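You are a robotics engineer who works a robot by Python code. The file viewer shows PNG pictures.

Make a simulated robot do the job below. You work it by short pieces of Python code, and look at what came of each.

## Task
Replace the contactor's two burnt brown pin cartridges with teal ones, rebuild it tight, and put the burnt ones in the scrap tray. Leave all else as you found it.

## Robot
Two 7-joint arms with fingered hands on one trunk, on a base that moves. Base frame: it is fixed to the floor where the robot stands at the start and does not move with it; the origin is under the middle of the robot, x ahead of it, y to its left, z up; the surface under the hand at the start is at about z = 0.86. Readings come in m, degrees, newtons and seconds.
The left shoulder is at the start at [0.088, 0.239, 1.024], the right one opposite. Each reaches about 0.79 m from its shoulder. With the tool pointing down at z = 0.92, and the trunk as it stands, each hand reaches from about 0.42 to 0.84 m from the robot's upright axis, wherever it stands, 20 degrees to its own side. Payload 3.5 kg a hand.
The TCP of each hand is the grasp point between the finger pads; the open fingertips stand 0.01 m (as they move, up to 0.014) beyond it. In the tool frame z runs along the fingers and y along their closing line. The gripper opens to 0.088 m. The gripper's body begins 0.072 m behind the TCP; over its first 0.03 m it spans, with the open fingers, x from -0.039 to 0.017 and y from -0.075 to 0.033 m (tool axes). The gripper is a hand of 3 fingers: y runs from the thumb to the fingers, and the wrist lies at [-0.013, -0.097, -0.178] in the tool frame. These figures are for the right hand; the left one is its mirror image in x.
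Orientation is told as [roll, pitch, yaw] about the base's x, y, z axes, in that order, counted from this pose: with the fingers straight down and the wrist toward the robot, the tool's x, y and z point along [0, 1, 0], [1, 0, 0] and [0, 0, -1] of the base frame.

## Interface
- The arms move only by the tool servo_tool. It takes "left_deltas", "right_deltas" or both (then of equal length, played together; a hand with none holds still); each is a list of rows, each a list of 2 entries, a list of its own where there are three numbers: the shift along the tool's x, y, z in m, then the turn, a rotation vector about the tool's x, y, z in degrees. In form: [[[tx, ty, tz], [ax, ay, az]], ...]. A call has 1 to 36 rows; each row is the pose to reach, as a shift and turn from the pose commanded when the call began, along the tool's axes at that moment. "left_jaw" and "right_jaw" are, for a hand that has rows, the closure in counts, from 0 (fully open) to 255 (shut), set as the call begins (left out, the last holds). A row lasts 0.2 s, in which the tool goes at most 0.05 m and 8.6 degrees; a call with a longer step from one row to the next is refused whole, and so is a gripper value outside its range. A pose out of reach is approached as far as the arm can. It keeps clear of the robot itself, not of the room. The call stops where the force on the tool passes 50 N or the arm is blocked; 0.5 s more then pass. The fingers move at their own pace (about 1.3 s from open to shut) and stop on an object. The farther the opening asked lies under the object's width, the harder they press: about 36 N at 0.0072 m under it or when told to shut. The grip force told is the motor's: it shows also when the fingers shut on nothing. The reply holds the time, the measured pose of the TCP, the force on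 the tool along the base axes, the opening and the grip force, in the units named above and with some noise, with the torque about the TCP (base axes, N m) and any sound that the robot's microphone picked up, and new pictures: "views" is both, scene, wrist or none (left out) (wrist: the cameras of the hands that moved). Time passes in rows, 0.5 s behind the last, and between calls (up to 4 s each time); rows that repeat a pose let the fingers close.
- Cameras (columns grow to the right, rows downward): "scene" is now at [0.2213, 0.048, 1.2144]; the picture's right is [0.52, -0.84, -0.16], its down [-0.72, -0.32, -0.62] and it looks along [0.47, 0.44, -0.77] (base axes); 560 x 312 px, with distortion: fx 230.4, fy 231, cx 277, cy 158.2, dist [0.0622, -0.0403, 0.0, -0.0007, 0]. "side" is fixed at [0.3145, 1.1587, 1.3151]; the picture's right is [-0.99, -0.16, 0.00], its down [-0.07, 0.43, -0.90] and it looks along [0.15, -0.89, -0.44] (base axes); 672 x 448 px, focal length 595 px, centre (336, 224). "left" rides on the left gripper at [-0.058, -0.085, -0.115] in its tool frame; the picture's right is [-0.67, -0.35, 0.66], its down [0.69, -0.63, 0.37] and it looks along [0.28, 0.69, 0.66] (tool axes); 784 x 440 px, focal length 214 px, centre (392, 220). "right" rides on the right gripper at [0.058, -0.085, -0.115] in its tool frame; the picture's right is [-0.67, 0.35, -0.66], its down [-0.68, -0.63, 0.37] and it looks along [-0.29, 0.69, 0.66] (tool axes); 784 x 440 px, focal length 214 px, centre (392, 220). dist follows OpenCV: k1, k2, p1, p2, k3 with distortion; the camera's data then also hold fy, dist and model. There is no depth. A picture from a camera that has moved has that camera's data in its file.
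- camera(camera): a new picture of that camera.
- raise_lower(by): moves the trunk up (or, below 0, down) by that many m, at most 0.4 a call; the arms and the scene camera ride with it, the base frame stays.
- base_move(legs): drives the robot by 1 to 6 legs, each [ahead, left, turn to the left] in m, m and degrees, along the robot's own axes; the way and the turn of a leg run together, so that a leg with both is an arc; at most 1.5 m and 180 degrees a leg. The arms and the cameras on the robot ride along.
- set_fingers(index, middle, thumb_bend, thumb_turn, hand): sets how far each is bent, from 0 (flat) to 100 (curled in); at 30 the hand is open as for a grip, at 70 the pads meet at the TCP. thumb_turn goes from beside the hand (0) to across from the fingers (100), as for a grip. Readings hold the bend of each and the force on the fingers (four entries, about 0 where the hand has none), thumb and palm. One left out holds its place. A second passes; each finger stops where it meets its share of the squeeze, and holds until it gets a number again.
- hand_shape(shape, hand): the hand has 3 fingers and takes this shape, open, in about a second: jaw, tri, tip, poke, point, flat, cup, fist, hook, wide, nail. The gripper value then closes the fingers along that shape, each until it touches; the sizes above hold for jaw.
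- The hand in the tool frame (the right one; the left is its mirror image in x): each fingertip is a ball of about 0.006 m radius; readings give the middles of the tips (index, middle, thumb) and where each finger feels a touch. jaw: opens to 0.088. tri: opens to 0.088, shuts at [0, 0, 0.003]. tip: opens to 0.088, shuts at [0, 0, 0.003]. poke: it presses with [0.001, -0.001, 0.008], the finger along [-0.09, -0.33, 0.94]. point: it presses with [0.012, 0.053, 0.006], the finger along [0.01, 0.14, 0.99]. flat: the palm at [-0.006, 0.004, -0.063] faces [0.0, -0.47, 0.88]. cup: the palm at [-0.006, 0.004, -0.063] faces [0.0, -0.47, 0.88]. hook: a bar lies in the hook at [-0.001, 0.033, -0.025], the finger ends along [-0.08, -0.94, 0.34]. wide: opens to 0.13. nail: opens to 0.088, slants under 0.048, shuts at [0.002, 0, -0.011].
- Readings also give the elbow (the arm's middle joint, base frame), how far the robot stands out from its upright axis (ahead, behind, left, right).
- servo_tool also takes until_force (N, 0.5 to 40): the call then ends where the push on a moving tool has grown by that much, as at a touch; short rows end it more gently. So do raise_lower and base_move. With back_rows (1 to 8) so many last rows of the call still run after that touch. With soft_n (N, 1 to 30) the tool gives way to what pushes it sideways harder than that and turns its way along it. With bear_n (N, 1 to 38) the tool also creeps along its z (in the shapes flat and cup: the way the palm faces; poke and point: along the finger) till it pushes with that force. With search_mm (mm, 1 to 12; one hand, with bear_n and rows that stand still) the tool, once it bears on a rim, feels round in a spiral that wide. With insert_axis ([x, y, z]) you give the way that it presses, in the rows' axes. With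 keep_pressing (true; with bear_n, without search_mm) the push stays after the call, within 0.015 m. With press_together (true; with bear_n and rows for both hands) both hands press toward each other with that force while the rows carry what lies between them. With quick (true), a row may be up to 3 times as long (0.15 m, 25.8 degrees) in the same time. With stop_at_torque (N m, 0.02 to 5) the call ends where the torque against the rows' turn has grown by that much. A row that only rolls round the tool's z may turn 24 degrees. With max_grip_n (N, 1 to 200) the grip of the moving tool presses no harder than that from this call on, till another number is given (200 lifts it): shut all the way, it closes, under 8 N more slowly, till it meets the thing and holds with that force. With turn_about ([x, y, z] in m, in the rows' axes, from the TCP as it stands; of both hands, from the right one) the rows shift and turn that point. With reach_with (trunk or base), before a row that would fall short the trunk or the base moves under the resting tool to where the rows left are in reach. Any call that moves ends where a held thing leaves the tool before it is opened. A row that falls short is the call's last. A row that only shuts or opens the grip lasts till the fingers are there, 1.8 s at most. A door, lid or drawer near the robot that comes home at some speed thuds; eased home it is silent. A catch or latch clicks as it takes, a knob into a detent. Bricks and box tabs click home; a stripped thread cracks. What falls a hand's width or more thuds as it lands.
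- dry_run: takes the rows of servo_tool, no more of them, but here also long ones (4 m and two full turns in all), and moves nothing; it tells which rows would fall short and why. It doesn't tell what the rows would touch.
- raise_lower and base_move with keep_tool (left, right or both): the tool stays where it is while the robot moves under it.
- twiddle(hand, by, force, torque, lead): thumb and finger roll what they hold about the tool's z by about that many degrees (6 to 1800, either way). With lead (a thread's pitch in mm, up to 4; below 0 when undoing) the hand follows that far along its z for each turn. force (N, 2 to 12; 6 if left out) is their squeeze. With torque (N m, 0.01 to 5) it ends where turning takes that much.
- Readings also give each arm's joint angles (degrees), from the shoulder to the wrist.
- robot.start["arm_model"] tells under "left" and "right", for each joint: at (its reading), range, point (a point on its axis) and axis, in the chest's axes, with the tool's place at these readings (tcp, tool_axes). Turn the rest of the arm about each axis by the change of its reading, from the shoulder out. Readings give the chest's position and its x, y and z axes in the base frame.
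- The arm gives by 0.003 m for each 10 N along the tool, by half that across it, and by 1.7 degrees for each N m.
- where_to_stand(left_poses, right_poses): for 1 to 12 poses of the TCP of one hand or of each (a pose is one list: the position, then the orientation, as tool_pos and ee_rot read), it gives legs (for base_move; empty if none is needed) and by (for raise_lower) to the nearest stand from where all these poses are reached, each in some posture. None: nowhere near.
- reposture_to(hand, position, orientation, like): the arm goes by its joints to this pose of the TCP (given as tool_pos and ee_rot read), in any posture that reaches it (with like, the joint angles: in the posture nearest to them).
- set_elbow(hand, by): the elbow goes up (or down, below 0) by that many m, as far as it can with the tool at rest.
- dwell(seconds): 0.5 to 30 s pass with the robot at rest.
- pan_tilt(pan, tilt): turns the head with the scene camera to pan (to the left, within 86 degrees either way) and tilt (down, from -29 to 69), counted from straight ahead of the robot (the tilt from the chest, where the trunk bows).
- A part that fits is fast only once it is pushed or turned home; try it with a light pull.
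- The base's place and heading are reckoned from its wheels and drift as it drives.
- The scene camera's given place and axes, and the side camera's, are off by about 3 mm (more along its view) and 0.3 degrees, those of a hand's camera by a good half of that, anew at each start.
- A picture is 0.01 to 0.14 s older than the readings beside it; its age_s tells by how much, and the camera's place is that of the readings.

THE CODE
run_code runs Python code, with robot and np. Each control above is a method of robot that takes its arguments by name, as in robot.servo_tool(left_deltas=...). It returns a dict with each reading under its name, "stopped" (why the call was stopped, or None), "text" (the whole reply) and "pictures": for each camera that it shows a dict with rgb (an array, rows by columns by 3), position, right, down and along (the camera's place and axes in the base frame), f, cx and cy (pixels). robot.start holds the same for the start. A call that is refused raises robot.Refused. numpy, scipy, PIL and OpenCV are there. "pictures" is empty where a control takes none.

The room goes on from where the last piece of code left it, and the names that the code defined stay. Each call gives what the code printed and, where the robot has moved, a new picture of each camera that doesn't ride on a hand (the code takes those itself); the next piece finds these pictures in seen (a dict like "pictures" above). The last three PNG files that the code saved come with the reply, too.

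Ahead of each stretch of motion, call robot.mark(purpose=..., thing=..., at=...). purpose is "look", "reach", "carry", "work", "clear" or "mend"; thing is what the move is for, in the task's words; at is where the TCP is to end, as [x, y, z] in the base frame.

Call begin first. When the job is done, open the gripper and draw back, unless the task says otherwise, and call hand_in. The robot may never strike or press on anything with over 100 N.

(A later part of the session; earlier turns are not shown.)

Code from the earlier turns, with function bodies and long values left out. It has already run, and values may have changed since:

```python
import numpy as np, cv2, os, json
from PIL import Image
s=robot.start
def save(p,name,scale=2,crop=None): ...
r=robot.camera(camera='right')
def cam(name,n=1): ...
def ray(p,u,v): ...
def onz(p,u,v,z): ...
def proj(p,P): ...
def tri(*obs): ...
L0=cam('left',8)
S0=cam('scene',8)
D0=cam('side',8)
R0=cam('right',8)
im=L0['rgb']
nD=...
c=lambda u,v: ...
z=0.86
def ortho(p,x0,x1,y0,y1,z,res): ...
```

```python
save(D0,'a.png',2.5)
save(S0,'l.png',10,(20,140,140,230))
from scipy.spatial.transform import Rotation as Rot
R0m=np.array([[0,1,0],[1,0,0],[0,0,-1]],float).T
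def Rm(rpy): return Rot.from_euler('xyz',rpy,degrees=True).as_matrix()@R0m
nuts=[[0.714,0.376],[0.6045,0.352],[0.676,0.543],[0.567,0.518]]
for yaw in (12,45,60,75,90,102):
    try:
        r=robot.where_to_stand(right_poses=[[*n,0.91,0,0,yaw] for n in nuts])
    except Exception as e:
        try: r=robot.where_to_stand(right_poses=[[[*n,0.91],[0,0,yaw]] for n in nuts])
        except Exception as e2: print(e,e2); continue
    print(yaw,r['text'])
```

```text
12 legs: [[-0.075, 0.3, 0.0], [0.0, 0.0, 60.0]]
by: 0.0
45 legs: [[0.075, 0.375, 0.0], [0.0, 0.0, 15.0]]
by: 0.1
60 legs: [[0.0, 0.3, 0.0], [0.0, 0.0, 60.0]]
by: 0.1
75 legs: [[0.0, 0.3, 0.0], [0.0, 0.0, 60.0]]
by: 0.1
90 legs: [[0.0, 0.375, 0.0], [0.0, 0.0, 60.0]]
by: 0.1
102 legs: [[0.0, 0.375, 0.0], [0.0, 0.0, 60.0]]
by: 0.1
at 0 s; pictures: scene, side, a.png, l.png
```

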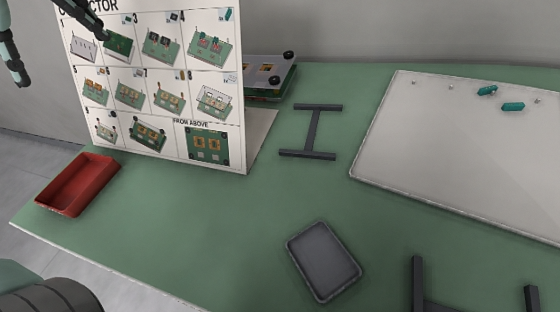

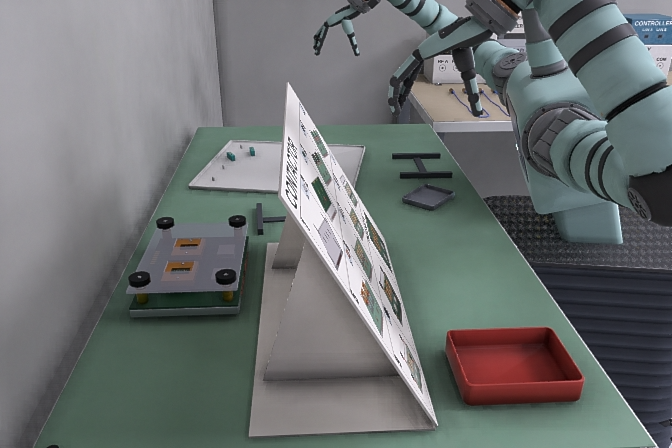

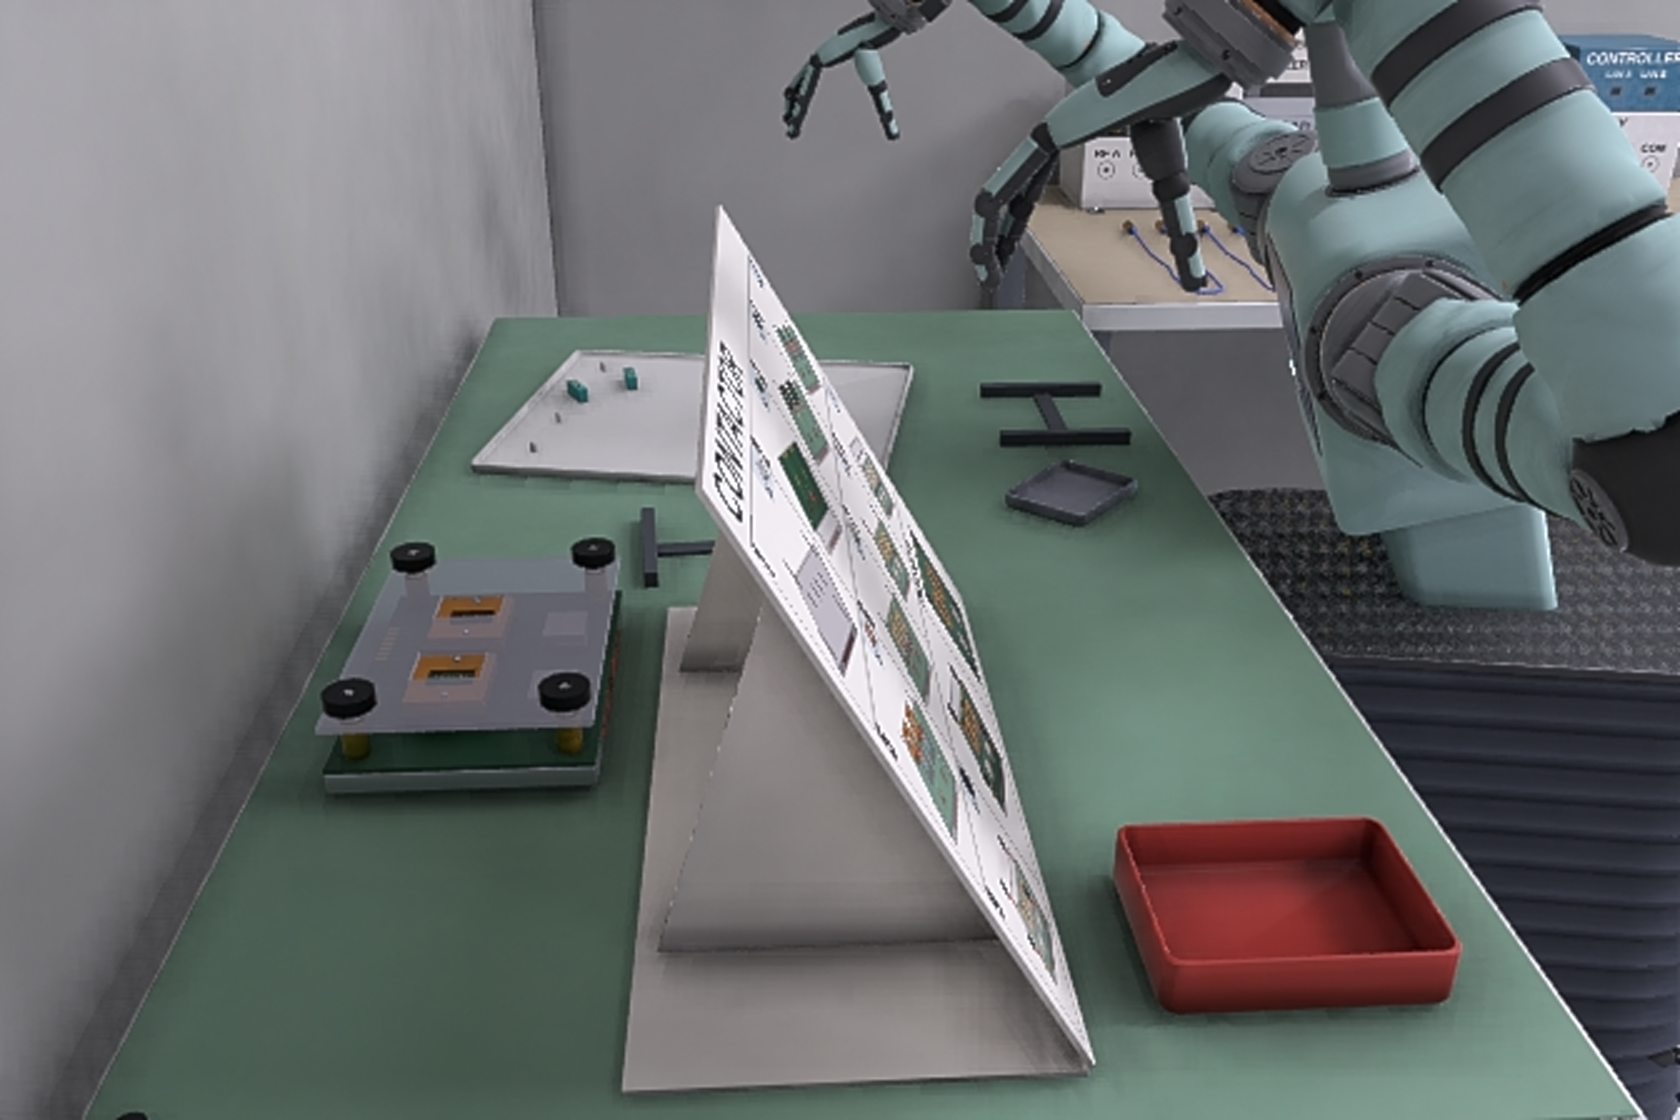

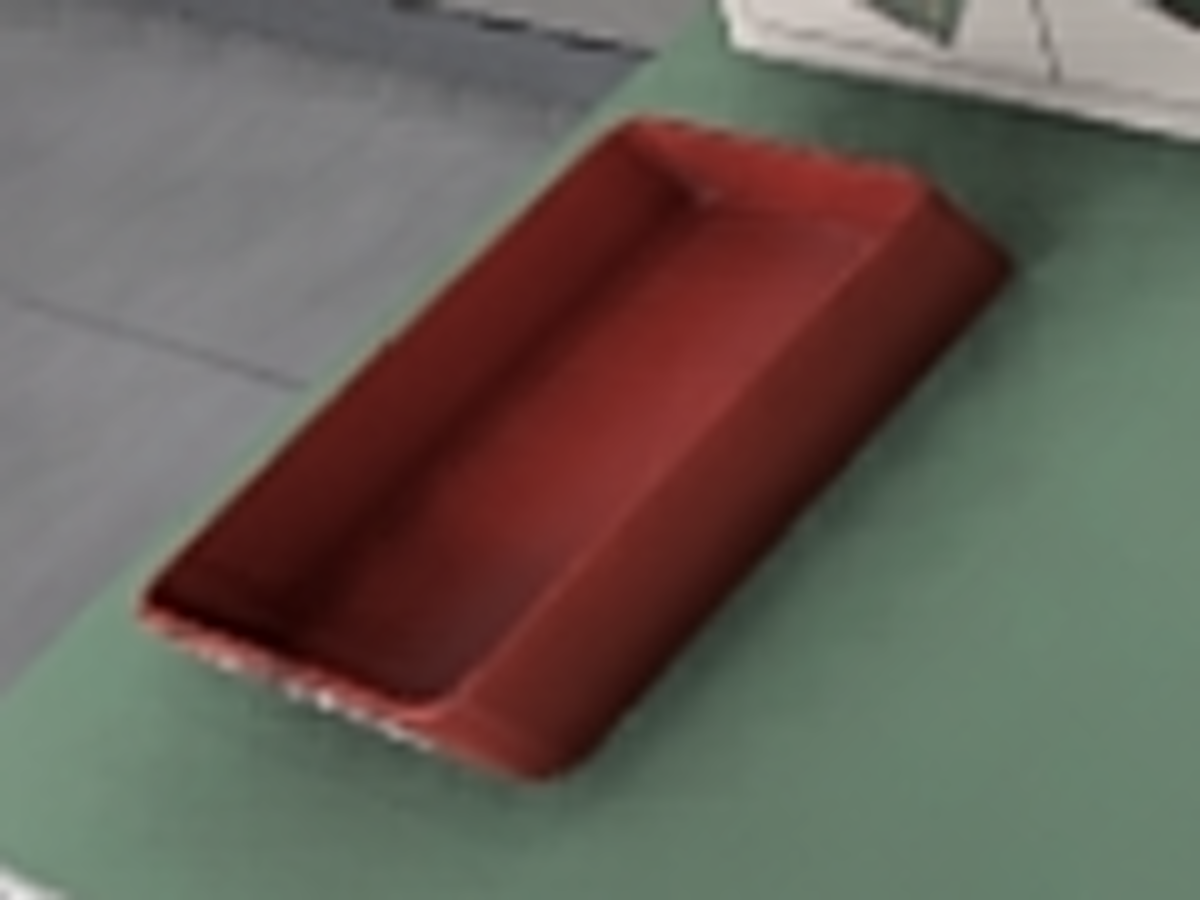

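```python
def gam(im,g=0.6): return (255*(im/255.)**g).astype(np.uint8)
save(gam(D0['rgb']),'a.png',5,(440,100,672,448))
save(gam(L0['rgb']),'l.png',6,(620,300,784,440))
save(gam(R0['rgb']),'r.png',5,(230,230,450,440))
print(open('now.json').read()[:600]); print(os.listdir('pics'))
print(dir(robot))
```

```text
{"scene": "pics/042_scene", "side": "pics/042_side"}
['001_scene.png', '007_left.json', '015_scene.json', '025_side.png', '028_right.json', '002_left.png', '019_scene.json', '034_right.png', '042_side.png', '032_right.png', '000_scene.png', '042_scene.png', '013_scene.png', '017_scene.json', '030_right.json', '000_left.json', '014_scene.json', '003_right.png', '025_side.json', '000_left.png', '008_left.png', '006_left.json', '010_left.json', '022_side.json', '029_right.json', '000_scene.json', '035_right.png', '020_side.png', '034_right.json', '020_side.json', '004_left.json', '004_left.png', '029_right.png', '011_left.png', '001_side.png', '001_side.json', '016_scene.png', '028_right.png', '027_side.png', '013_scene.json', '006_left.png', '008_left.json', '016_scene.json', '014_scene.png', '035_right.json', '023_side.json', '000_right.png', '011_left.json', '033_right.png', '021_side.json', '017_scene.png', '015_scene.png', '027_side.json', '021_side.png', '009_left.json', '022_side.png', '042_side.json', '010_left.png', '002_left.json', '031_right.png', '033_right.json', '042_scene.json', '026_side.png', '007_left.png', '018_scene.json', '018_scene.png', '024_side.png', '032_right.json', '024_side.json', '030_right.png', '023_side.png', '009_left.png', '012_scene.png', '005_left.json', '000_side.json', '005_left.png', '003_right.json', '026_side.json', '001_scene.json', '000_right.json', '000_side.png', '031_right.json', '019_scene.png', '012_scene.json']
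['Refused', '__class__', '__delattr__', '__dict__', '__dir__', '__doc__', '__eq__', '__firstlineno__', '__format__', '__ge__', '__getattr__', '__getattribute__', '__getstate__', '__gt__', '__hash__', '__init__', '__init_subclass__', '__le__', '__lt__', '__module__', '__ne__', '__new__', '__reduce__', '__reduce_ex__', '__repr__', '__setattr__', '__sizeof__', '__static_attributes__', '__str__', '__subclasshook__', '__weakref__', '_answer', '_n', 'start']
at 0 s; pictures: a.png, l.png, r.png
```

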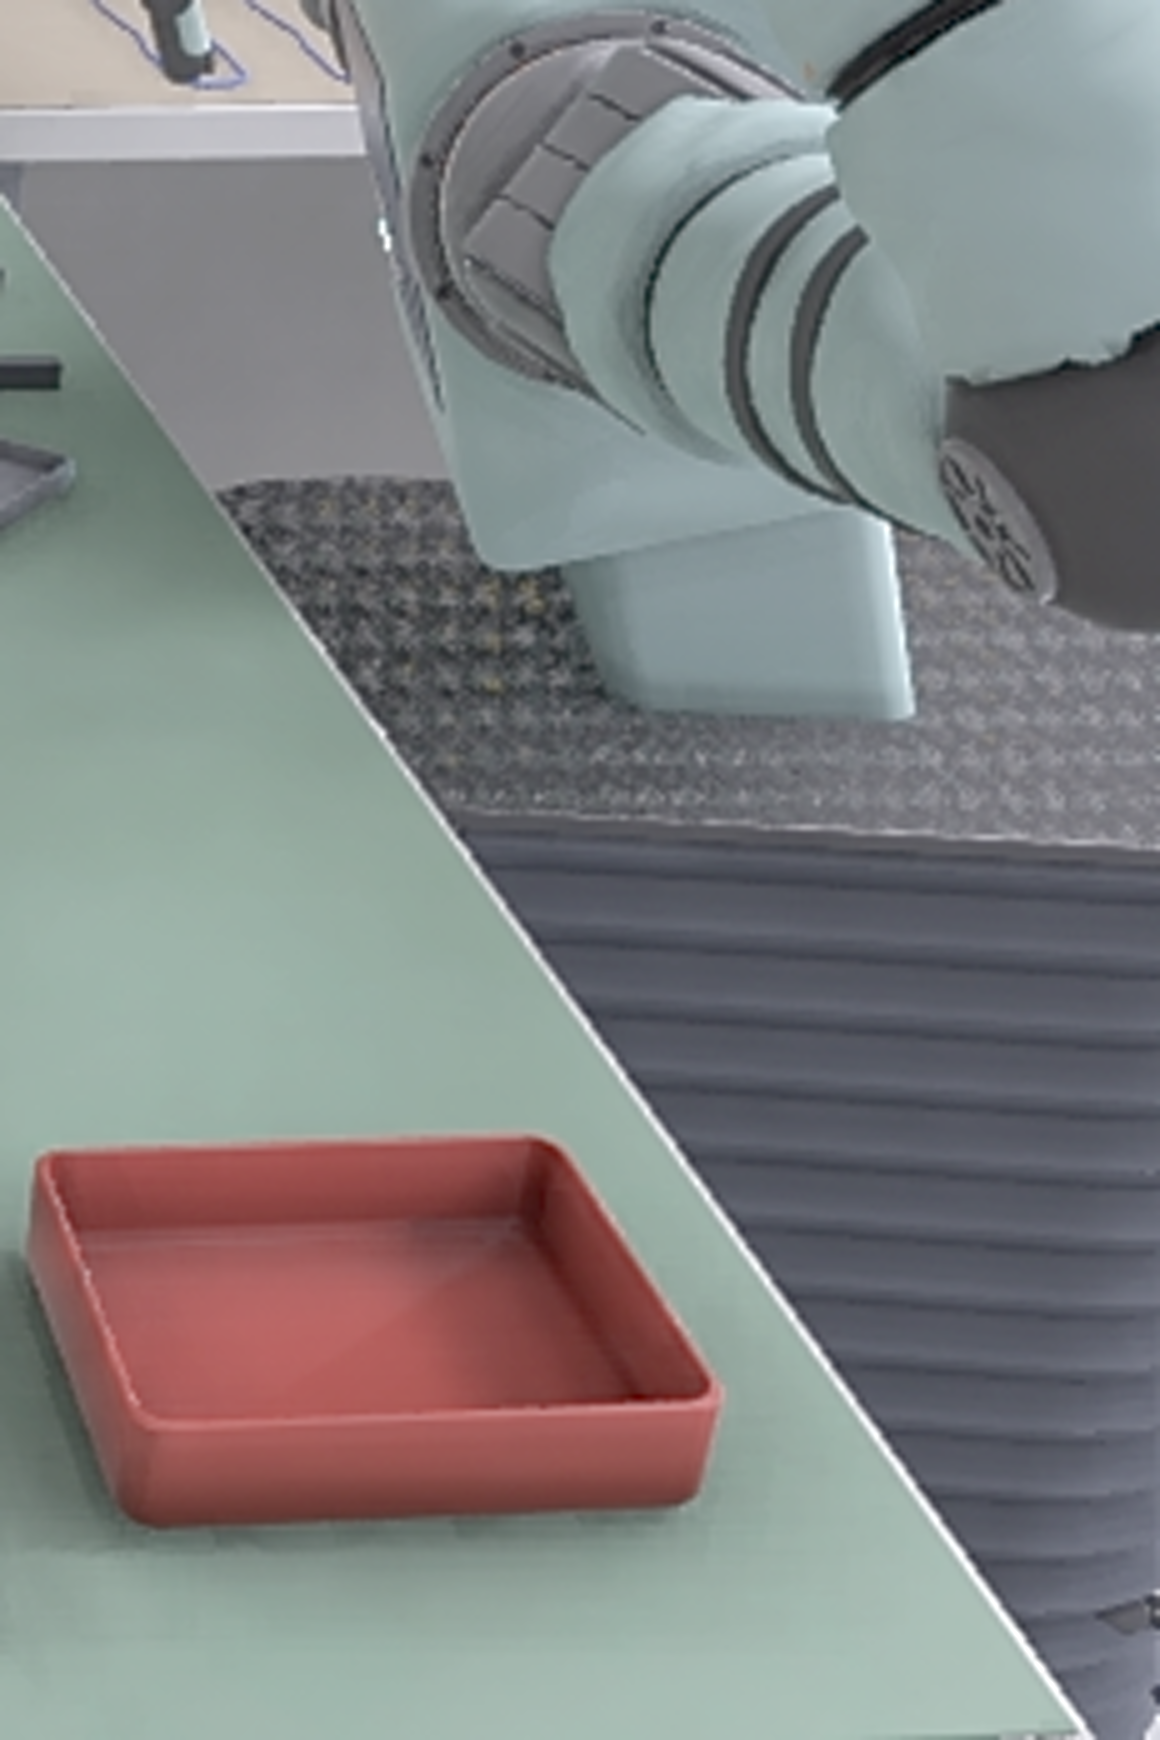

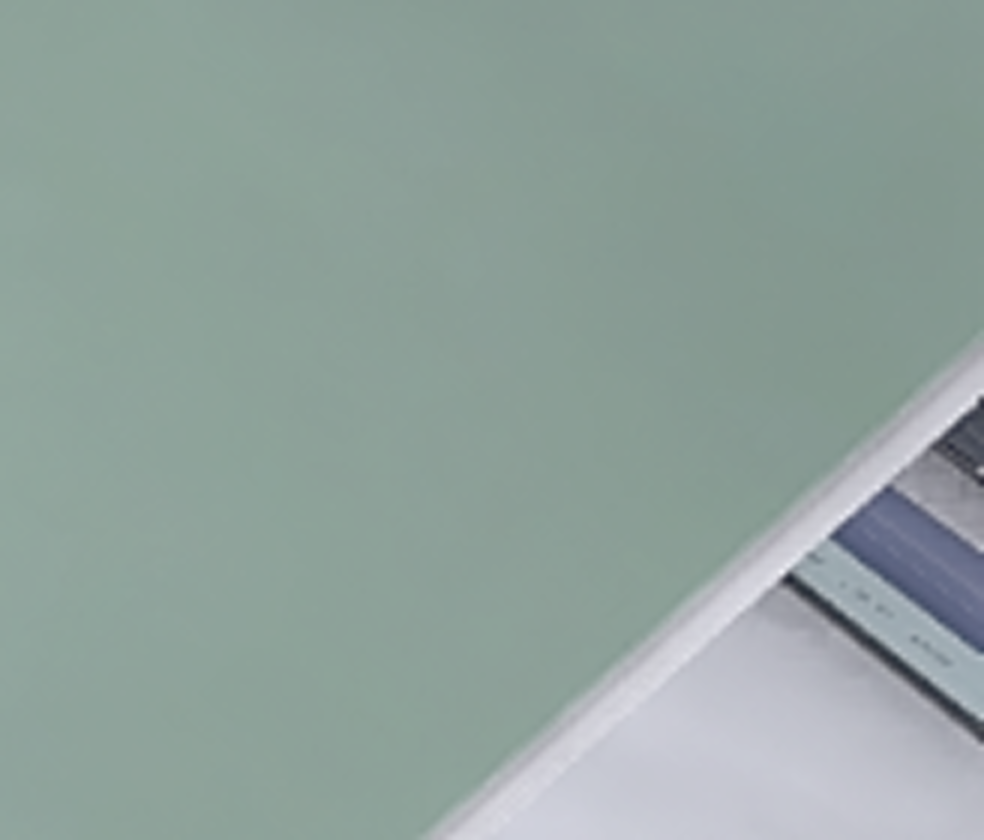

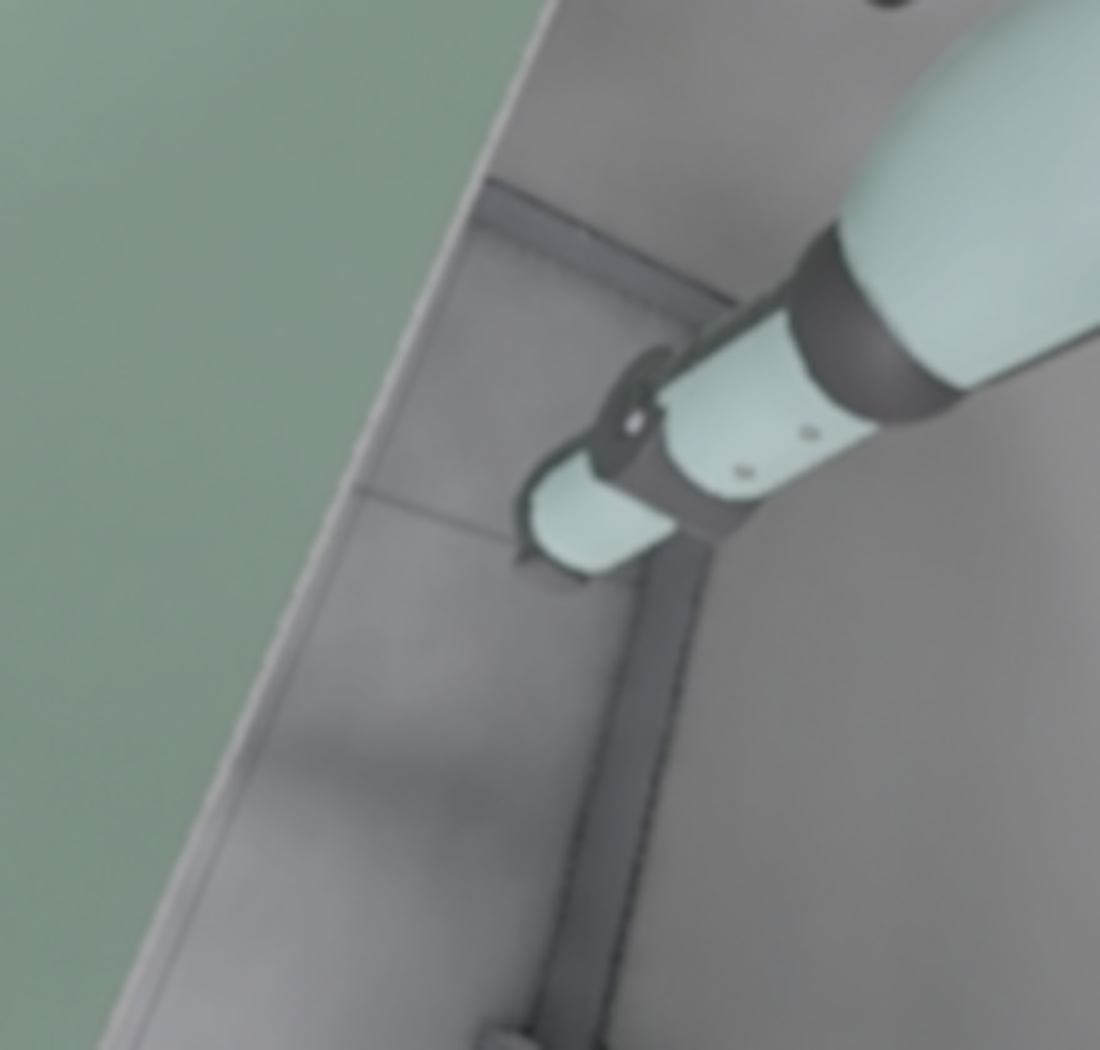

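```python
save(D0,'a.png',4,(230,60,470,448))
save(gam(S0['rgb']),'l.png',8,(0,110,110,250))
# table edge
pts=[onz(D0,*uv,0.86) for uv in [(430,124),(484,199),(532,264),(600,366),(657,447)]]+[onz(S0,*uv,0.86) for uv in [(9.5,222.5),(100,265),(208,311)]]
pts=np.array(pts);print(pts)
k=np.polyfit(pts[:,1],pts[:,0],1);print(k,np.degrees(np.arctan(-k[0])))
print('nut rows',np.degrees(np.arctan2(0.7173-0.6796,0.5351-0.3682)),np.degrees(np.arctan2(0.6074-0.5695,0.5099-0.3437)),np.degrees(np.arctan2(0.3682-0.3437,0.7173-0.6074)))
TH=12.6
U=np.array([np.cos(np.radians(TH)),np.sin(np.radians(TH)),0]);V=np.array([-U[1],U[0],0]);Z=np.array([0,0,1.])
T=np.array([U,V,Z])
tf=lambda P:np.asarray(P)@T.T
bf=lambda Q:np.asarray(Q)@T
print('edge',tf(pts))
print('wall R',[tf(onz(R0,230+a/5,230+b/5,0)) for a,b in [(475,232),(600,290),(645,575),(540,1020)]])
print('back edge',[tf(onz(D0,*uv,0.86)) for uv in [(197,127),(130,264),(34,445)]])
print('platform',[onz(D0,440+a/5,100+b/5,0.776) for a,b in [(450,808),(1150,850),(450,478),(290,478),(220,492),(640,710),(912,717)]])
```

```text
[[ 0.3179 -0.4107  0.86  ]
 [ 0.2046  0.0804  0.86  ]
 [ 0.1464  0.3246  0.86  ]
 [ 0.0989  0.5607  0.86  ]
 [ 0.0717  0.6806  0.86  ]
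 [ 0.0674  0.6702  0.86  ]
 [ 0.1279  0.4023  0.86  ]
 [ 0.1748  0.1991  0.86  ]]
[-0.2275  0.2225] 12.818308208469494
nut rows 12.728570314824703 12.845980138531374 12.567442753540664
edge [[ 0.2207 -0.4702  0.86  ]
 [ 0.2172  0.0338  0.86  ]
 [ 0.2137  0.2848  0.86  ]
 [ 0.2188  0.5256  0.86  ]
 [ 0.2185  0.6486  0.86  ]
 [ 0.2119  0.6393  0.86  ]
 [ 0.2126  0.3647  0.86  ]
 [ 0.214   0.1561  0.86  ]]
wall R [array([ 0.8274, -0.7923,  0.    ]), array([ 0.83  , -0.9654,  0.    ]), array([ 0.5652, -1.1299,  0.    ]), array([ 0.2042, -1.1404,  0.    ])]
back edge [array([ 0.8393, -0.4776,  0.86  ]), array([0.831 , 0.2498, 0.86  ]), array([0.8342, 0.6111, 0.86  ])]
platform [array([0.1178, 0.162 , 0.776 ]), array([-0.1255,  0.1528,  0.776 ]), array([ 0.0788, -0.1559,  0.776 ]), array([ 0.1514, -0.1439,  0.776 ]), array([ 0.1841, -0.1222,  0.776 ]), array([0.0348, 0.0698, 0.776 ]), array([-0.0685,  0.0588,  0.776 ])]
at 0 s; pictures: a.png, l.png
```

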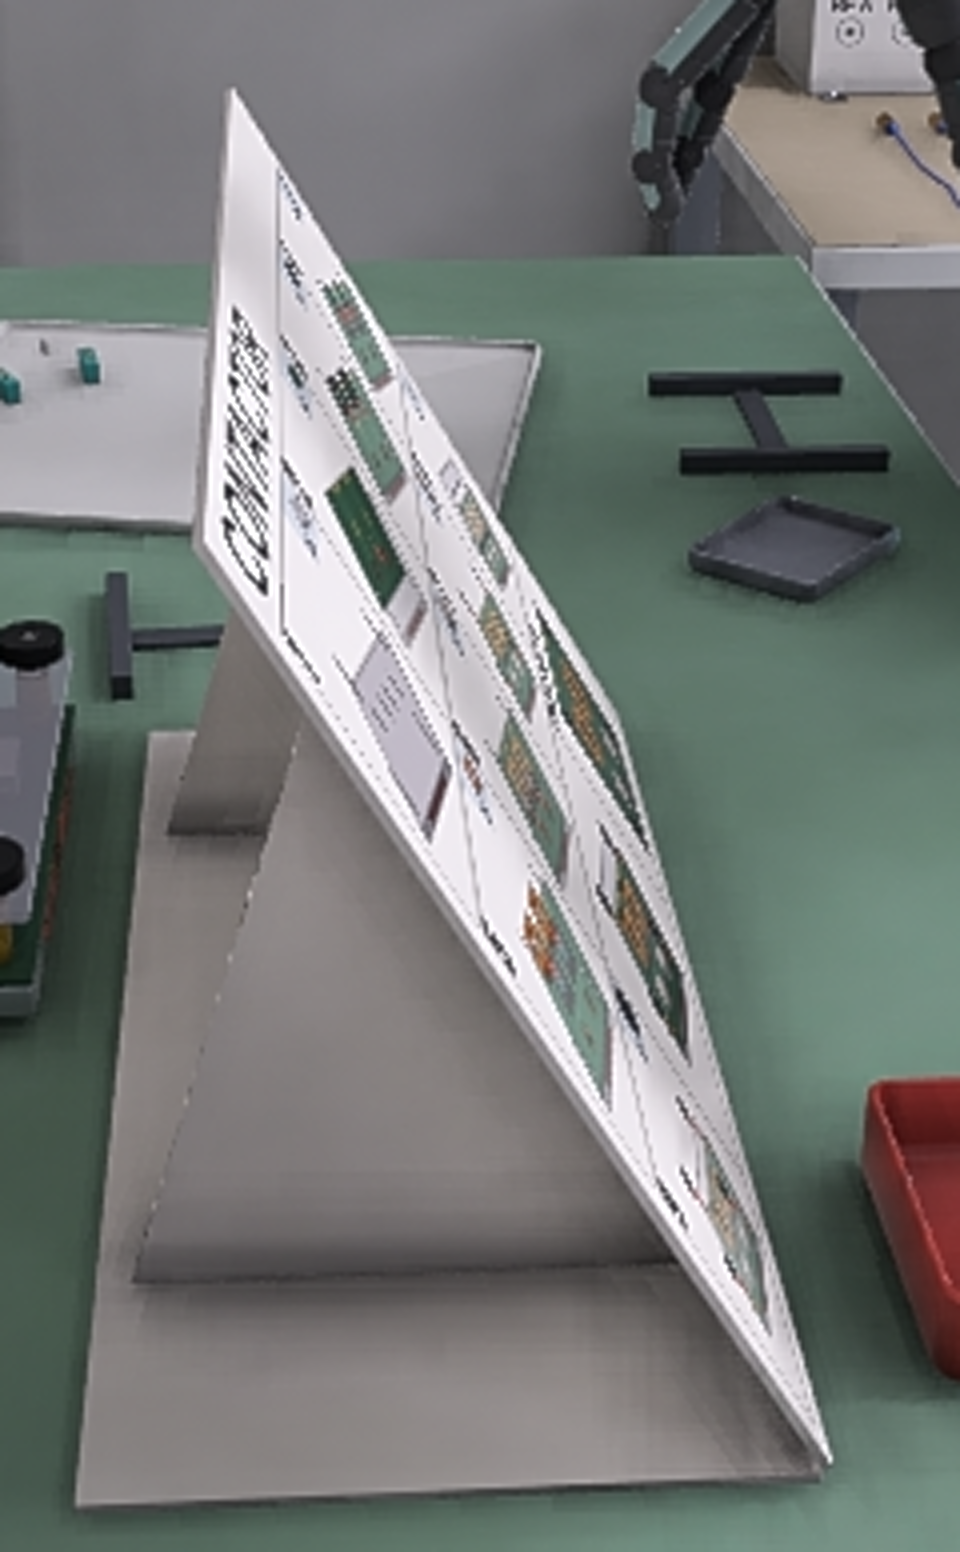

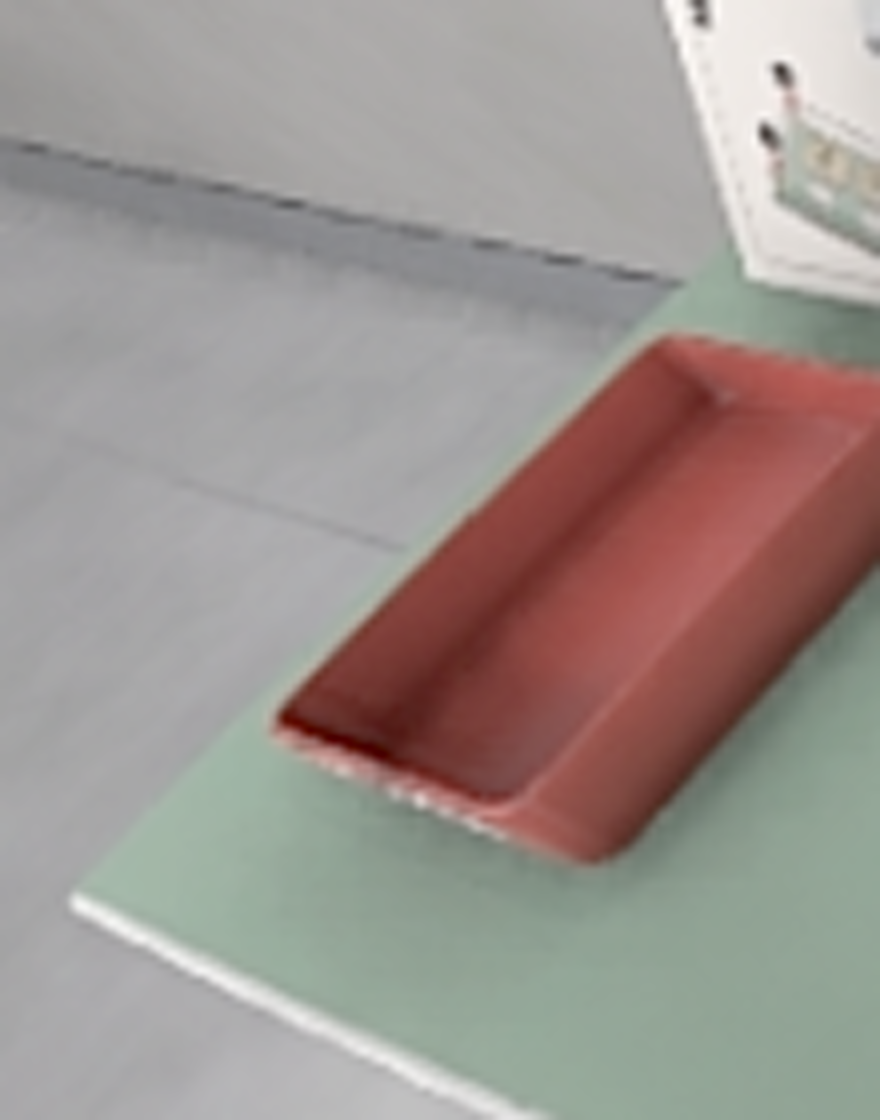

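```python
TH=12.75
U=np.array([np.cos(np.radians(TH)),np.sin(np.radians(TH)),0]);V=np.array([-U[1],U[0],0]);T=np.array([U,V,Z])
print('chassis',[onz(L0,620+a/6,300+b/6,z) for a,b,z in [(780,580,0.04),(984,745,0.04),(835,540,0.15),(890,490,0.25)]])
c4=lambda a,b:(230+a/4-.4,60+b/4-.4)
bTR=tri((D0,*c4(232,88)),(L0,385.3,80.5));print(tf(bTR[0]),bTR[1])
print('TL',tf(onz(D0,*c4(203,540),bTR[0][2])),tf(onz(D0,*c4(193,548),bTR[0][2]-0.003)))
print('BL',tf(onz(D0,*c4(830,1460),0.864)),'BR',tf(onz(D0,*c4(620,720),0.864)),tf(onz(L0,545.3,214.7,0.864)))
print('foot',[tf(onz(D0,*c4(*x),0.863)) for x in [(78,1500),(148,732),(134,1280),(168,832)]])
def onv(p,u,v,vv):
    d=ray(p,u,v); return p['position']+d*(vv-p['position']@V)/(d@V)
print('gusset top',tf(onv(D0,*c4(302,708),tf(onz(D0,*c4(134,1280),0.863))[1])))
AM=s['arm_model']
def fk(q,side='right'):
    m=AM[side]; R=np.eye(3); t=np.zeros(3); pts=[];axs=[]
    for i in range(7):
        p=np.array(m['point'][i]);a=np.array(m['axis'][i]);a=a/np.linalg.norm(a)
        pts.append(R@p+t);axs.append(R@a)
        th=np.radians(q[i]-m['at'][i]);K=np.array([[0,-a[2],a[1]],[a[2],0,-a[0]],[-a[1],a[0],0]])
        Ri=np.eye(3)+np.sin(th)*K+(1-np.cos(th))*K@K
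        t=t+R@(p-Ri@p);R=R@Ri
    return R@np.array(m['tcp'])+t, R@np.array(m['tool_axes']).T, np.array(pts),np.array(axs)
C0=np.array(s['chest position']);CA0=np.array(s['chest axes']).T
p,R,pts,axs=fk(AM['right']['at']);print(C0+CA0@p,CA0@R,(C0+pts@CA0.T))
print(robot.dry_run(right_deltas=[[[0,0.25,0.1],[0,0,0]]])['text'])
print(robot.dry_run(right_deltas=[[[0,0.32,0.1],[0,0,0]]])['text'])
print(robot.dry_run(right_deltas=[[[0,0.12,0.1],[0,0,0]]]))
```

```text
chassis [array([-0.0158,  0.1976,  0.04  ]), array([-0.0734,  0.1984,  0.04  ]), array([0.0103, 0.1869, 0.15  ]), array([0.0357, 0.1772, 0.25  ])]
[0.5816 0.1921 1.125 ] [array([-0.3, -0.8]), array([0.6, 0.8])]
TL [0.5813 0.6129 1.125 ] [0.5835 0.6099 1.122 ]
BL [0.432  0.6096 0.864 ] BR [0.4311 0.1975 0.864 ] [0.4285 0.194  0.864 ]
foot [array([0.6234, 0.6108, 0.863 ]), array([0.6247, 0.1947, 0.863 ]), array([0.6135, 0.529 , 0.863 ]), array([0.6135, 0.2768, 0.863 ])]
gusset top [0.562  0.529  1.0431]
[ 0.5539 -0.3418  1.0574] [[ 0.0007  1.      0.0021]
 [ 1.     -0.0008  0.0007]
 [ 0.0006  0.0021 -1.    ]] [[ 0.098  -0.1733  1.0154]
 [ 0.1221 -0.2354  1.0257]
 [ 0.1571 -0.3177  1.0381]
 [ 0.2601 -0.4985  1.0827]
 [ 0.3336 -0.4682  1.1364]
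 [ 0.4567 -0.3546  1.235 ]
 [ 0.4899 -0.3546  1.1912]]
right hand would fall short: row 1 (row 1: the arm is stretched; short by 0.017 m and 0.0 degrees; the last pose is in reach with the trunk moved by -0.1 m; with reach_with the robot looks for a place from which the rows are in reach)
right fingertips at the last pose, as now bent (base frame): [[0.855, -0.337, 0.954], [0.856, -0.351, 0.953], [0.756, -0.342, 0.955]]
right hand would fall short: row 1 (row 1: the arm is stretched; short by 0.095 m and 0.0 degrees; no clear posture reaches the last pose from here; it does with the base 0.2 m ahead and 0.0 to the left; with reach_with the robot looks for a place from which the rows are in reach)
right fingertips at the last pose, as now bent (base frame): [[0.925, -0.337, 0.954], [0.926, -0.351, 0.953], [0.826, -0.342, 0.955]]
{'stopped': None, 'text': 'every row is in reach\nright fingertips at the last pose, as now bent (base frame): [[0.725, -0.337, 0.954], [0.726, -0.351, 0.953], [0.626, -0.342, 0.955]]', 'every row is in reach': '', 'right fingertips at the last pose, as now bent (base frame)': [[0.725, -0.337, 0.954], [0.726, -0.351, 0.953], [0.626, -0.342, 0.955]], 'pictures': {}}
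at 0 s; pictures: scene, side
```

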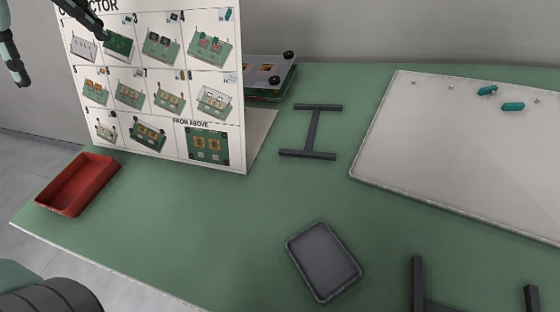

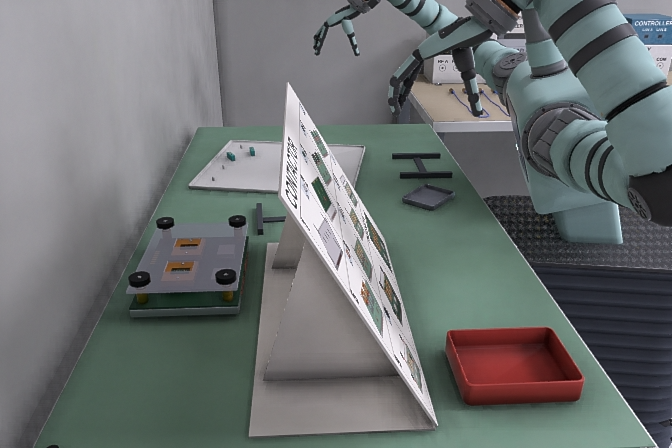

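```python
import time
RNG=np.array(AM['right']['range'])
def ik(pt,Rt,q0,elb=None,side='right',it=40):
    q=np.array(q0,float)
    for k in range(it):
        p,R,pts,axs=fk(q,side)
        e=np.r_[pt-p,0.3*Rot.from_matrix(Rt@R.T).as_rotvec()]
        J=np.vstack([np.cross(axs,p-pts).T,0.3*axs.T])
        dq=J.T@np.linalg.solve(J@J.T+1e-4*np.eye(6),e)
        n=0
        if elb is not None:
            N=np.linalg.svd(J)[2][-1]
            Je=np.cross(axs[:3],pts[3]-pts[:3]).T@N[:3]
            n=Je@(elb-pts[3])/(Je@Je+0.003); dq=dq+N*np.clip(n,-.3,.3)*(k<it-8)
        dq*=min(1,0.4/np.abs(dq).max()); q=np.clip(q+np.degrees(dq),RNG[:,0]+3,RNG[:,1]-3)
        if np.linalg.norm(e)<2e-4 and abs(n)<0.01: break
    p,R,pts,axs=fk(q,side)
    return q,np.linalg.norm(np.r_[pt-p,0.3*Rot.from_matrix(Rt@R.T).as_rotvec()])
from scipy.spatial import cKDTree
ob=[]
for a in np.linspace(0,1,62):
    for v in np.arange(0.193,0.615,0.005): ob.append([0.431+a*0.153,v,0.862+a*0.263])
for v in (0.277,0.529):
    for a in np.linspace(0,1,45): ob.append([0.6135-a*0.06,v,0.863+a*0.21])
OB=cKDTree(np.array(ob))
def clear(q,C,CA,side='right',detail=False):
    p,R,pts,axs=fk(q,side); P=tf(C+pts@CA.T); Rw=T@CA@R; pw=tf(C+CA@p)
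    segs=[('upper',P[1],P[3],.05,.05),('fore',P[3],P[4],.05,.047),('fore2',P[4],P[5],.047,.038),('wrist',P[5],P[6],.038,.038),('cam',P[6],pw+Rw@[0.058,-0.085,-0.115],.02,.02),('palm',P[6],pw+Rw@[-0.005,0,-0.08],.035,.03),('thumb',pw+Rw@[0,-0.04,-0.09],pw+Rw@[0,-0.04,-0.01],.02,.012)]
    out={}
    for n,a,b,r1,r2 in segs:
        t=np.linspace(0,1,12);X=a+t[:,None]*(b-a);r=r1+t*(r2-r1)
        d=OB.query(X)[0]-r; w=0.845-X[:,0]-r
        out[n]=min(d.min(),w.min(), (X[:,2]-r-0.88).min() if n in('upper','fore','fore2') else 1)
    return out if detail else min(out.values())
def chest(u,v,h,dz=0,bow=17.6):
    Rz=Rot.from_euler('z',h+TH,degrees=True).as_matrix()
    CA=Rz@Rot.from_euler('y',bow,degrees=True).as_matrix()
    return bf([u,v,0])+Rz@[0.063*bow/17.6,0,1.026+dz],CA
def best(Q,yaw,C,CA,all=False):
    pt=CA.T@(bf(Q)-C);Rt=CA.T@Rm([0,0,yaw+TH]); res=[]
    S=np.array(AM['right']['point'][1]);W=pt+Rt@[-0.013,-0.097,-0.178]
    d=W-S;L=np.linalg.norm(d)
    if L>0.6: return (-1,None,None) if not all else []
    d/=L;up=CA.T@Z;up=up-d*(up@d);up/=np.linalg.norm(up);rt=np.cross(d,up)
    q=AM['right']['at']
    for sw in (0,20,40,60,-20,-40,-60):
        if sw==-20:q=q0
        el=S+d*L/2+np.sqrt(max(0.3**2-L*L/4,0.002))*(np.cos(np.radians(sw))*rt+np.sin(np.radians(sw))*up)
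        q,e=ik(pt,Rt,q,el)
        if sw==0:q0=q
        if e<0.002: res.append((round(clear(q,C,CA),3),sw,q.round()))
    if all: return res
    return max(res,key=lambda x:x[0]) if res else (-1,None,None)
print([tf([*n,0.915]) for n in nuts])
tg={'LR90':([0.667,0.381,0.911],90),'LW60':([0.779,0.381,0.911],60),'RW45':([0.779,0.21,0.911],45),'cov':([0.735,0.295,0.905],90),'cL0':([0.737,0.328,0.897],0),'cL90':([0.737,0.328,0.897],90),'teal':([0.74,-0.22,0.88],0)}
t0=time.time()
for st in [(0.0,0.0,0),(0.05,0.1,30),(0.05,0.0,45),(0.05,-0.1,45),(0.05,0,60),(0.05,-0.1,60),(0.05,0,75),(0.05,-0.1,75),(0.04,-0.1,90)]:
    C,CA=chest(*st)
    print(st,tf(C+CA@AM['right']['point'][1]),{k:best(*v,C,CA)[:2] for k,v in tg.items()},time.time()-t0)
```

```text
[array([0.7794, 0.2092, 0.915 ]), array([0.6673, 0.2099, 0.915 ]), array([0.7792, 0.3804, 0.915 ]), array([0.6673, 0.3801, 0.915 ])]
(0.0, 0.0, 0) [ 0.1221 -0.2354  1.0256] {'LR90': (-1, None), 'LW60': (-1, None), 'RW45': (-1, None), 'cov': (-1, None), 'cL0': (-1, None), 'cL90': (-1, None), 'teal': (np.float64(0.075), 0)} 0.07105517387390137
(0.05, 0.1, 30) [ 0.2734 -0.0428  1.0256] {'LR90': (np.float64(0.025), 0), 'LW60': (np.float64(0.032), 0), 'RW45': (np.float64(0.032), 0), 'cov': (np.float64(0.059), 0), 'cL0': (np.float64(0.028), -20), 'cL90': (np.float64(0.057), 0), 'teal': (np.float64(0.075), 0)} 0.9999759197235107
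(0.05, 0.0, 45) [ 0.3028 -0.0801  1.0256] {'LR90': (np.float64(0.025), 0), 'LW60': (np.float64(0.032), 0), 'RW45': (np.float64(0.032), 0), 'cov': (np.float64(0.059), 0), 'cL0': (np.float64(0.034), -20), 'cL90': (np.float64(0.057), 0), 'teal': (np.float64(0.075), 20)} 1.978018045425415
(0.05, -0.1, 45) [ 0.3028 -0.1801  1.0256] {'LR90': (-1, None), 'LW60': (-1, None), 'RW45': (np.float64(0.032), 0), 'cov': (np.float64(0.059), 0), 'cL0': (-1, None), 'cL90': (-1, None), 'teal': (np.float64(0.075), 0)} 2.4491353034973145
(0.05, 0, 60) [ 0.3149 -0.012   1.0256] {'LR90': (np.float64(0.025), 0), 'LW60': (np.float64(0.032), 0), 'RW45': (np.float64(0.032), 0), 'cov': (np.float64(0.059), 0), 'cL0': (np.float64(0.036), 0), 'cL90': (np.float64(0.057), 0), 'teal': (-1, None)} 3.6801373958587646
(0.05, -0.1, 60) [ 0.3149 -0.112   1.0256] {'LR90': (np.float64(0.025), 0), 'LW60': (np.float64(0.032), 0), 'RW45': (np.float64(0.033), 60), 'cov': (np.float64(0.059), 0), 'cL0': (np.float64(0.031), -20), 'cL90': (np.float64(0.057), 0), 'teal': (-1, None)} 4.7616918087005615
(0.05, 0, 75) [0.309  0.057  1.0256] {'LR90': (np.float64(0.025), 0), 'LW60': (np.float64(0.032), 0), 'RW45': (np.float64(0.032), 0), 'cov': (np.float64(0.059), 0), 'cL0': (np.float64(0.036), -20), 'cL90': (np.float64(0.057), 20), 'teal': (-1, None)} 6.751275300979614
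(0.05, -0.1, 75) [ 0.309  -0.043   1.0256] {'LR90': (np.float64(0.025), 0), 'LW60': (np.float64(0.032), 0), 'RW45': (np.float64(0.032), 0), 'cov': (np.float64(0.059), 0), 'cL0': (np.float64(0.036), -20), 'cL90': (np.float64(0.057), 0), 'teal': (-1, None)} 8.017400979995728
(0.04, -0.1, 90) [0.2754 0.0221 1.0256] {'LR90': (np.float64(0.025), 0), 'LW60': (np.float64(0.032), 0), 'RW45': (np.float64(0.032), 0), 'cov': (np.float64(0.059), 0), 'cL0': (np.float64(0.001), 20), 'cL90': (np.float64(0.057), 0), 'teal': (-1, None)} 9.667930603027344
at 0 s; pictures: none, as the robot has not moved
```

```python
tg={'LR90':([0.667,0.381,0.911],90),'LR105':([0.667,0.381,0.911],105),'LW60':([0.779,0.381,0.911],60),'LW75':([0.779,0.381,0.911],75),'cL0':([0.737,0.328,0.897],0),'cL90':([0.737,0.328,0.897],90),'teal0':([0.735,-0.222,0.88],0),'teal-30':([0.735,-0.222,0.88],-30),'teal-90':([0.735,-0.222,0.88],-90),'scrap':([0.32,0.55,0.92],80)}
for st in [(-0.012,0.1,45),(-0.012,0.05,45),(-0.012,0.0,45),(0.0,0.05,55),(0.0,0.0,55),(0.01,-0.05,65),(0.01,0.0,65),(0.025,-0.05,75)]:
    C,CA=chest(*st)
    print(st,tf(C+CA@AM['right']['point'][1]),{k:tuple(float(x) if x is not None else None for x in best(*v,C,CA)[:2]) for k,v in tg.items()})
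C,CA=chest(0,0.02,55)
for k in ('LR90','LW60','cL0','cL90','teal0','teal-30'):
    print(k);[print('  ',x) for x in best(*tg[k],C,CA,True)]
save(R0,'r.png',12,(190,45,260,120))
save(S0,'a.png',12,(465,75,545,120))
save(D0,'l.png',14,(215,138,270,168))
```

```text
(-0.012, 0.1, 45) [0.2408 0.0199 1.0256] {'LR90': (0.025, 0.0), 'LR105': (0.041, -40.0), 'LW60': (0.026, -20.0), 'LW75': (-0.024, 0.0), 'cL0': (0.019, -20.0), 'cL90': (0.057, 0.0), 'teal0': (0.08, 0.0), 'teal-30': (0.082, 0.0), 'teal-90': (0.032, 20.0), 'scrap': (0.116, 60.0)}
(-0.012, 0.05, 45) [ 0.2408 -0.0301  1.0256] {'LR90': (0.025, -20.0), 'LR105': (0.028, -20.0), 'LW60': (-1.0, None), 'LW75': (-1.0, None), 'cL0': (0.015, -40.0), 'cL90': (0.057, 0.0), 'teal0': (0.08, 0.0), 'teal-30': (0.082, 0.0), 'teal-90': (0.032, 20.0), 'scrap': (0.115, 60.0)}
(-0.012, 0.0, 45) [ 0.2408 -0.0801  1.0256] {'LR90': (0.017, -40.0), 'LR105': (-1.0, None), 'LW60': (-1.0, None), 'LW75': (-1.0, None), 'cL0': (-0.001, -20.0), 'cL90': (-1.0, None), 'teal0': (0.08, 0.0), 'teal-30': (0.082, 0.0), 'teal-90': (0.032, 20.0), 'scrap': (0.114, 60.0)}
(0.0, 0.05, 55) [0.2628 0.015  1.0256] {'LR90': (0.025, 0.0), 'LR105': (0.044, -20.0), 'LW60': (0.032, 0.0), 'LW75': (0.031, 0.0), 'cL0': (0.03, -20.0), 'cL90': (0.057, 0.0), 'teal0': (0.08, 60.0), 'teal-30': (0.082, 60.0), 'teal-90': (0.032, 0.0), 'scrap': (0.116, 60.0)}
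(0.0, 0.0, 55) [ 0.2628 -0.035   1.0256] {'LR90': (0.025, 0.0), 'LR105': (0.044, -20.0), 'LW60': (0.029, -20.0), 'LW75': (-1.0, None), 'cL0': (0.024, -20.0), 'cL90': (0.057, 0.0), 'teal0': (-1.0, None), 'teal-30': (0.082, 40.0), 'teal-90': (0.032, 20.0), 'scrap': (0.115, 60.0)}
(0.01, -0.05, 65) [ 0.2749 -0.0389  1.0256] {'LR90': (0.025, 0.0), 'LR105': (0.044, -20.0), 'LW60': (0.032, 0.0), 'LW75': (0.002, 0.0), 'cL0': (0.029, -20.0), 'cL90': (0.057, 0.0), 'teal0': (-1.0, None), 'teal-30': (-1.0, None), 'teal-90': (0.032, 20.0), 'scrap': (0.114, 60.0)}
(0.01, 0.0, 65) [0.2749 0.0111 1.0256] {'LR90': (0.025, 0.0), 'LR105': (0.044, 0.0), 'LW60': (0.032, 0.0), 'LW75': (0.031, 0.0), 'cL0': (0.033, -20.0), 'cL90': (0.057, 0.0), 'teal0': (-1.0, None), 'teal-30': (-1.0, None), 'teal-90': (0.032, 20.0), 'scrap': (0.116, 60.0)}
(0.025, -0.05, 75) [0.284  0.007  1.0256] {'LR90': (0.025, 0.0), 'LR105': (0.044, 0.0), 'LW60': (0.032, 0.0), 'LW75': (0.031, 0.0), 'cL0': (0.035, -20.0), 'cL90': (0.057, 0.0), 'teal0': (-1.0, None), 'teal-30': (-1.0, None), 'teal-90': (-1.0, None), 'scrap': (0.116, 60.0)}
LR90
   (np.float64(0.025), 0, array([ 92.,  74., -64.,  69., 126., -72.,  -2.]))
   (np.float64(0.018), 20, array([110.,  76., -95.,  69., 140., -59., -11.]))
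   (np.float64(0.002), 40, array([ 127.,   73., -126.,   69.,  161.,  -50.,  -26.]))
   (np.float64(0.025), -20, array([ 79.,  67., -37.,  69., 115., -86.,   5.]))
   (np.float64(0.025), -40, array([  73.,   58.,  -16.,   68.,  105., -101.,   10.]))
   (np.float64(0.006), -60, array([  72.,   47.,    2.,   68.,   96., -115.,   12.]))
LW60
   (np.float64(0.032), 0, array([ 98.,  64., -68.,  41., 115., -70.,  12.]))
   (np.float64(0.027), 20, array([107.,  65., -92.,  41., 130., -62.,   7.]))
   (np.float64(0.01), 40, array([ 115.,   64., -117.,   41.,  150.,  -55.,   -1.]))
   (np.float64(0.002), 60, array([ 119.,   62., -129.,   40.,  161.,  -52.,   -5.]))
   (np.float64(0.032), -20, array([ 91.,  61., -45.,  40., 100., -78.,  14.]))
   (np.float64(0.032), -40, array([ 86.,  55., -24.,  40.,  86., -86.,  14.]))
   (np.float64(0.025), -60, array([ 84.,  49.,  -4.,  40.,  71., -93.,  13.]))
cL0
   (np.float64(0.015), 0, array([  92.,   71.,  -64.,   74.,   90., -106.,  112.]))
   (np.float64(-0.004), 20, array([110.,  73., -94.,  74.,  97., -91., 111.]))
   (np.float64(-0.029), 40, array([ 127.,   69., -124.,   74.,  105.,  -76.,  109.]))
   (np.float64(-0.034), 60, array([ 136.,   63., -144.,   74.,  114.,  -64.,  104.]))
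   (np.float64(0.027), -20, array([  79.,   64.,  -38.,   74.,   82., -119.,  111.]))
   (np.float64(0.02), -40, array([  73.,   53.,  -17.,   73.,   70., -129.,  107.]))
   (np.float64(-0.011), -60, array([  71.,   42.,   -0.,   73.,   55., -135.,   98.]))
cL90
   (np.float64(0.057), 0, array([ 89.,  76., -63.,  55., 136., -76., -18.]))
   (np.float64(0.057), 20, array([104.,  78., -92.,  55., 152., -67., -27.]))
   (np.float64(0.057), -20, array([ 78.,  70., -37.,  54., 122., -88., -11.]))
   (np.float64(0.051), -40, array([  73.,   62.,  -15.,   54.,  110., -100.,   -6.]))
   (np.float64(0.027), -60, array([  72.,   53.,    4.,   54.,   98., -112.,   -4.]))
teal0
teal-30
   (np.float64(0.082), 60, array([ 47., 143., -89., 101., 102., -33.,  84.]))
at 0 s; pictures: r.png, a.png, l.png
```

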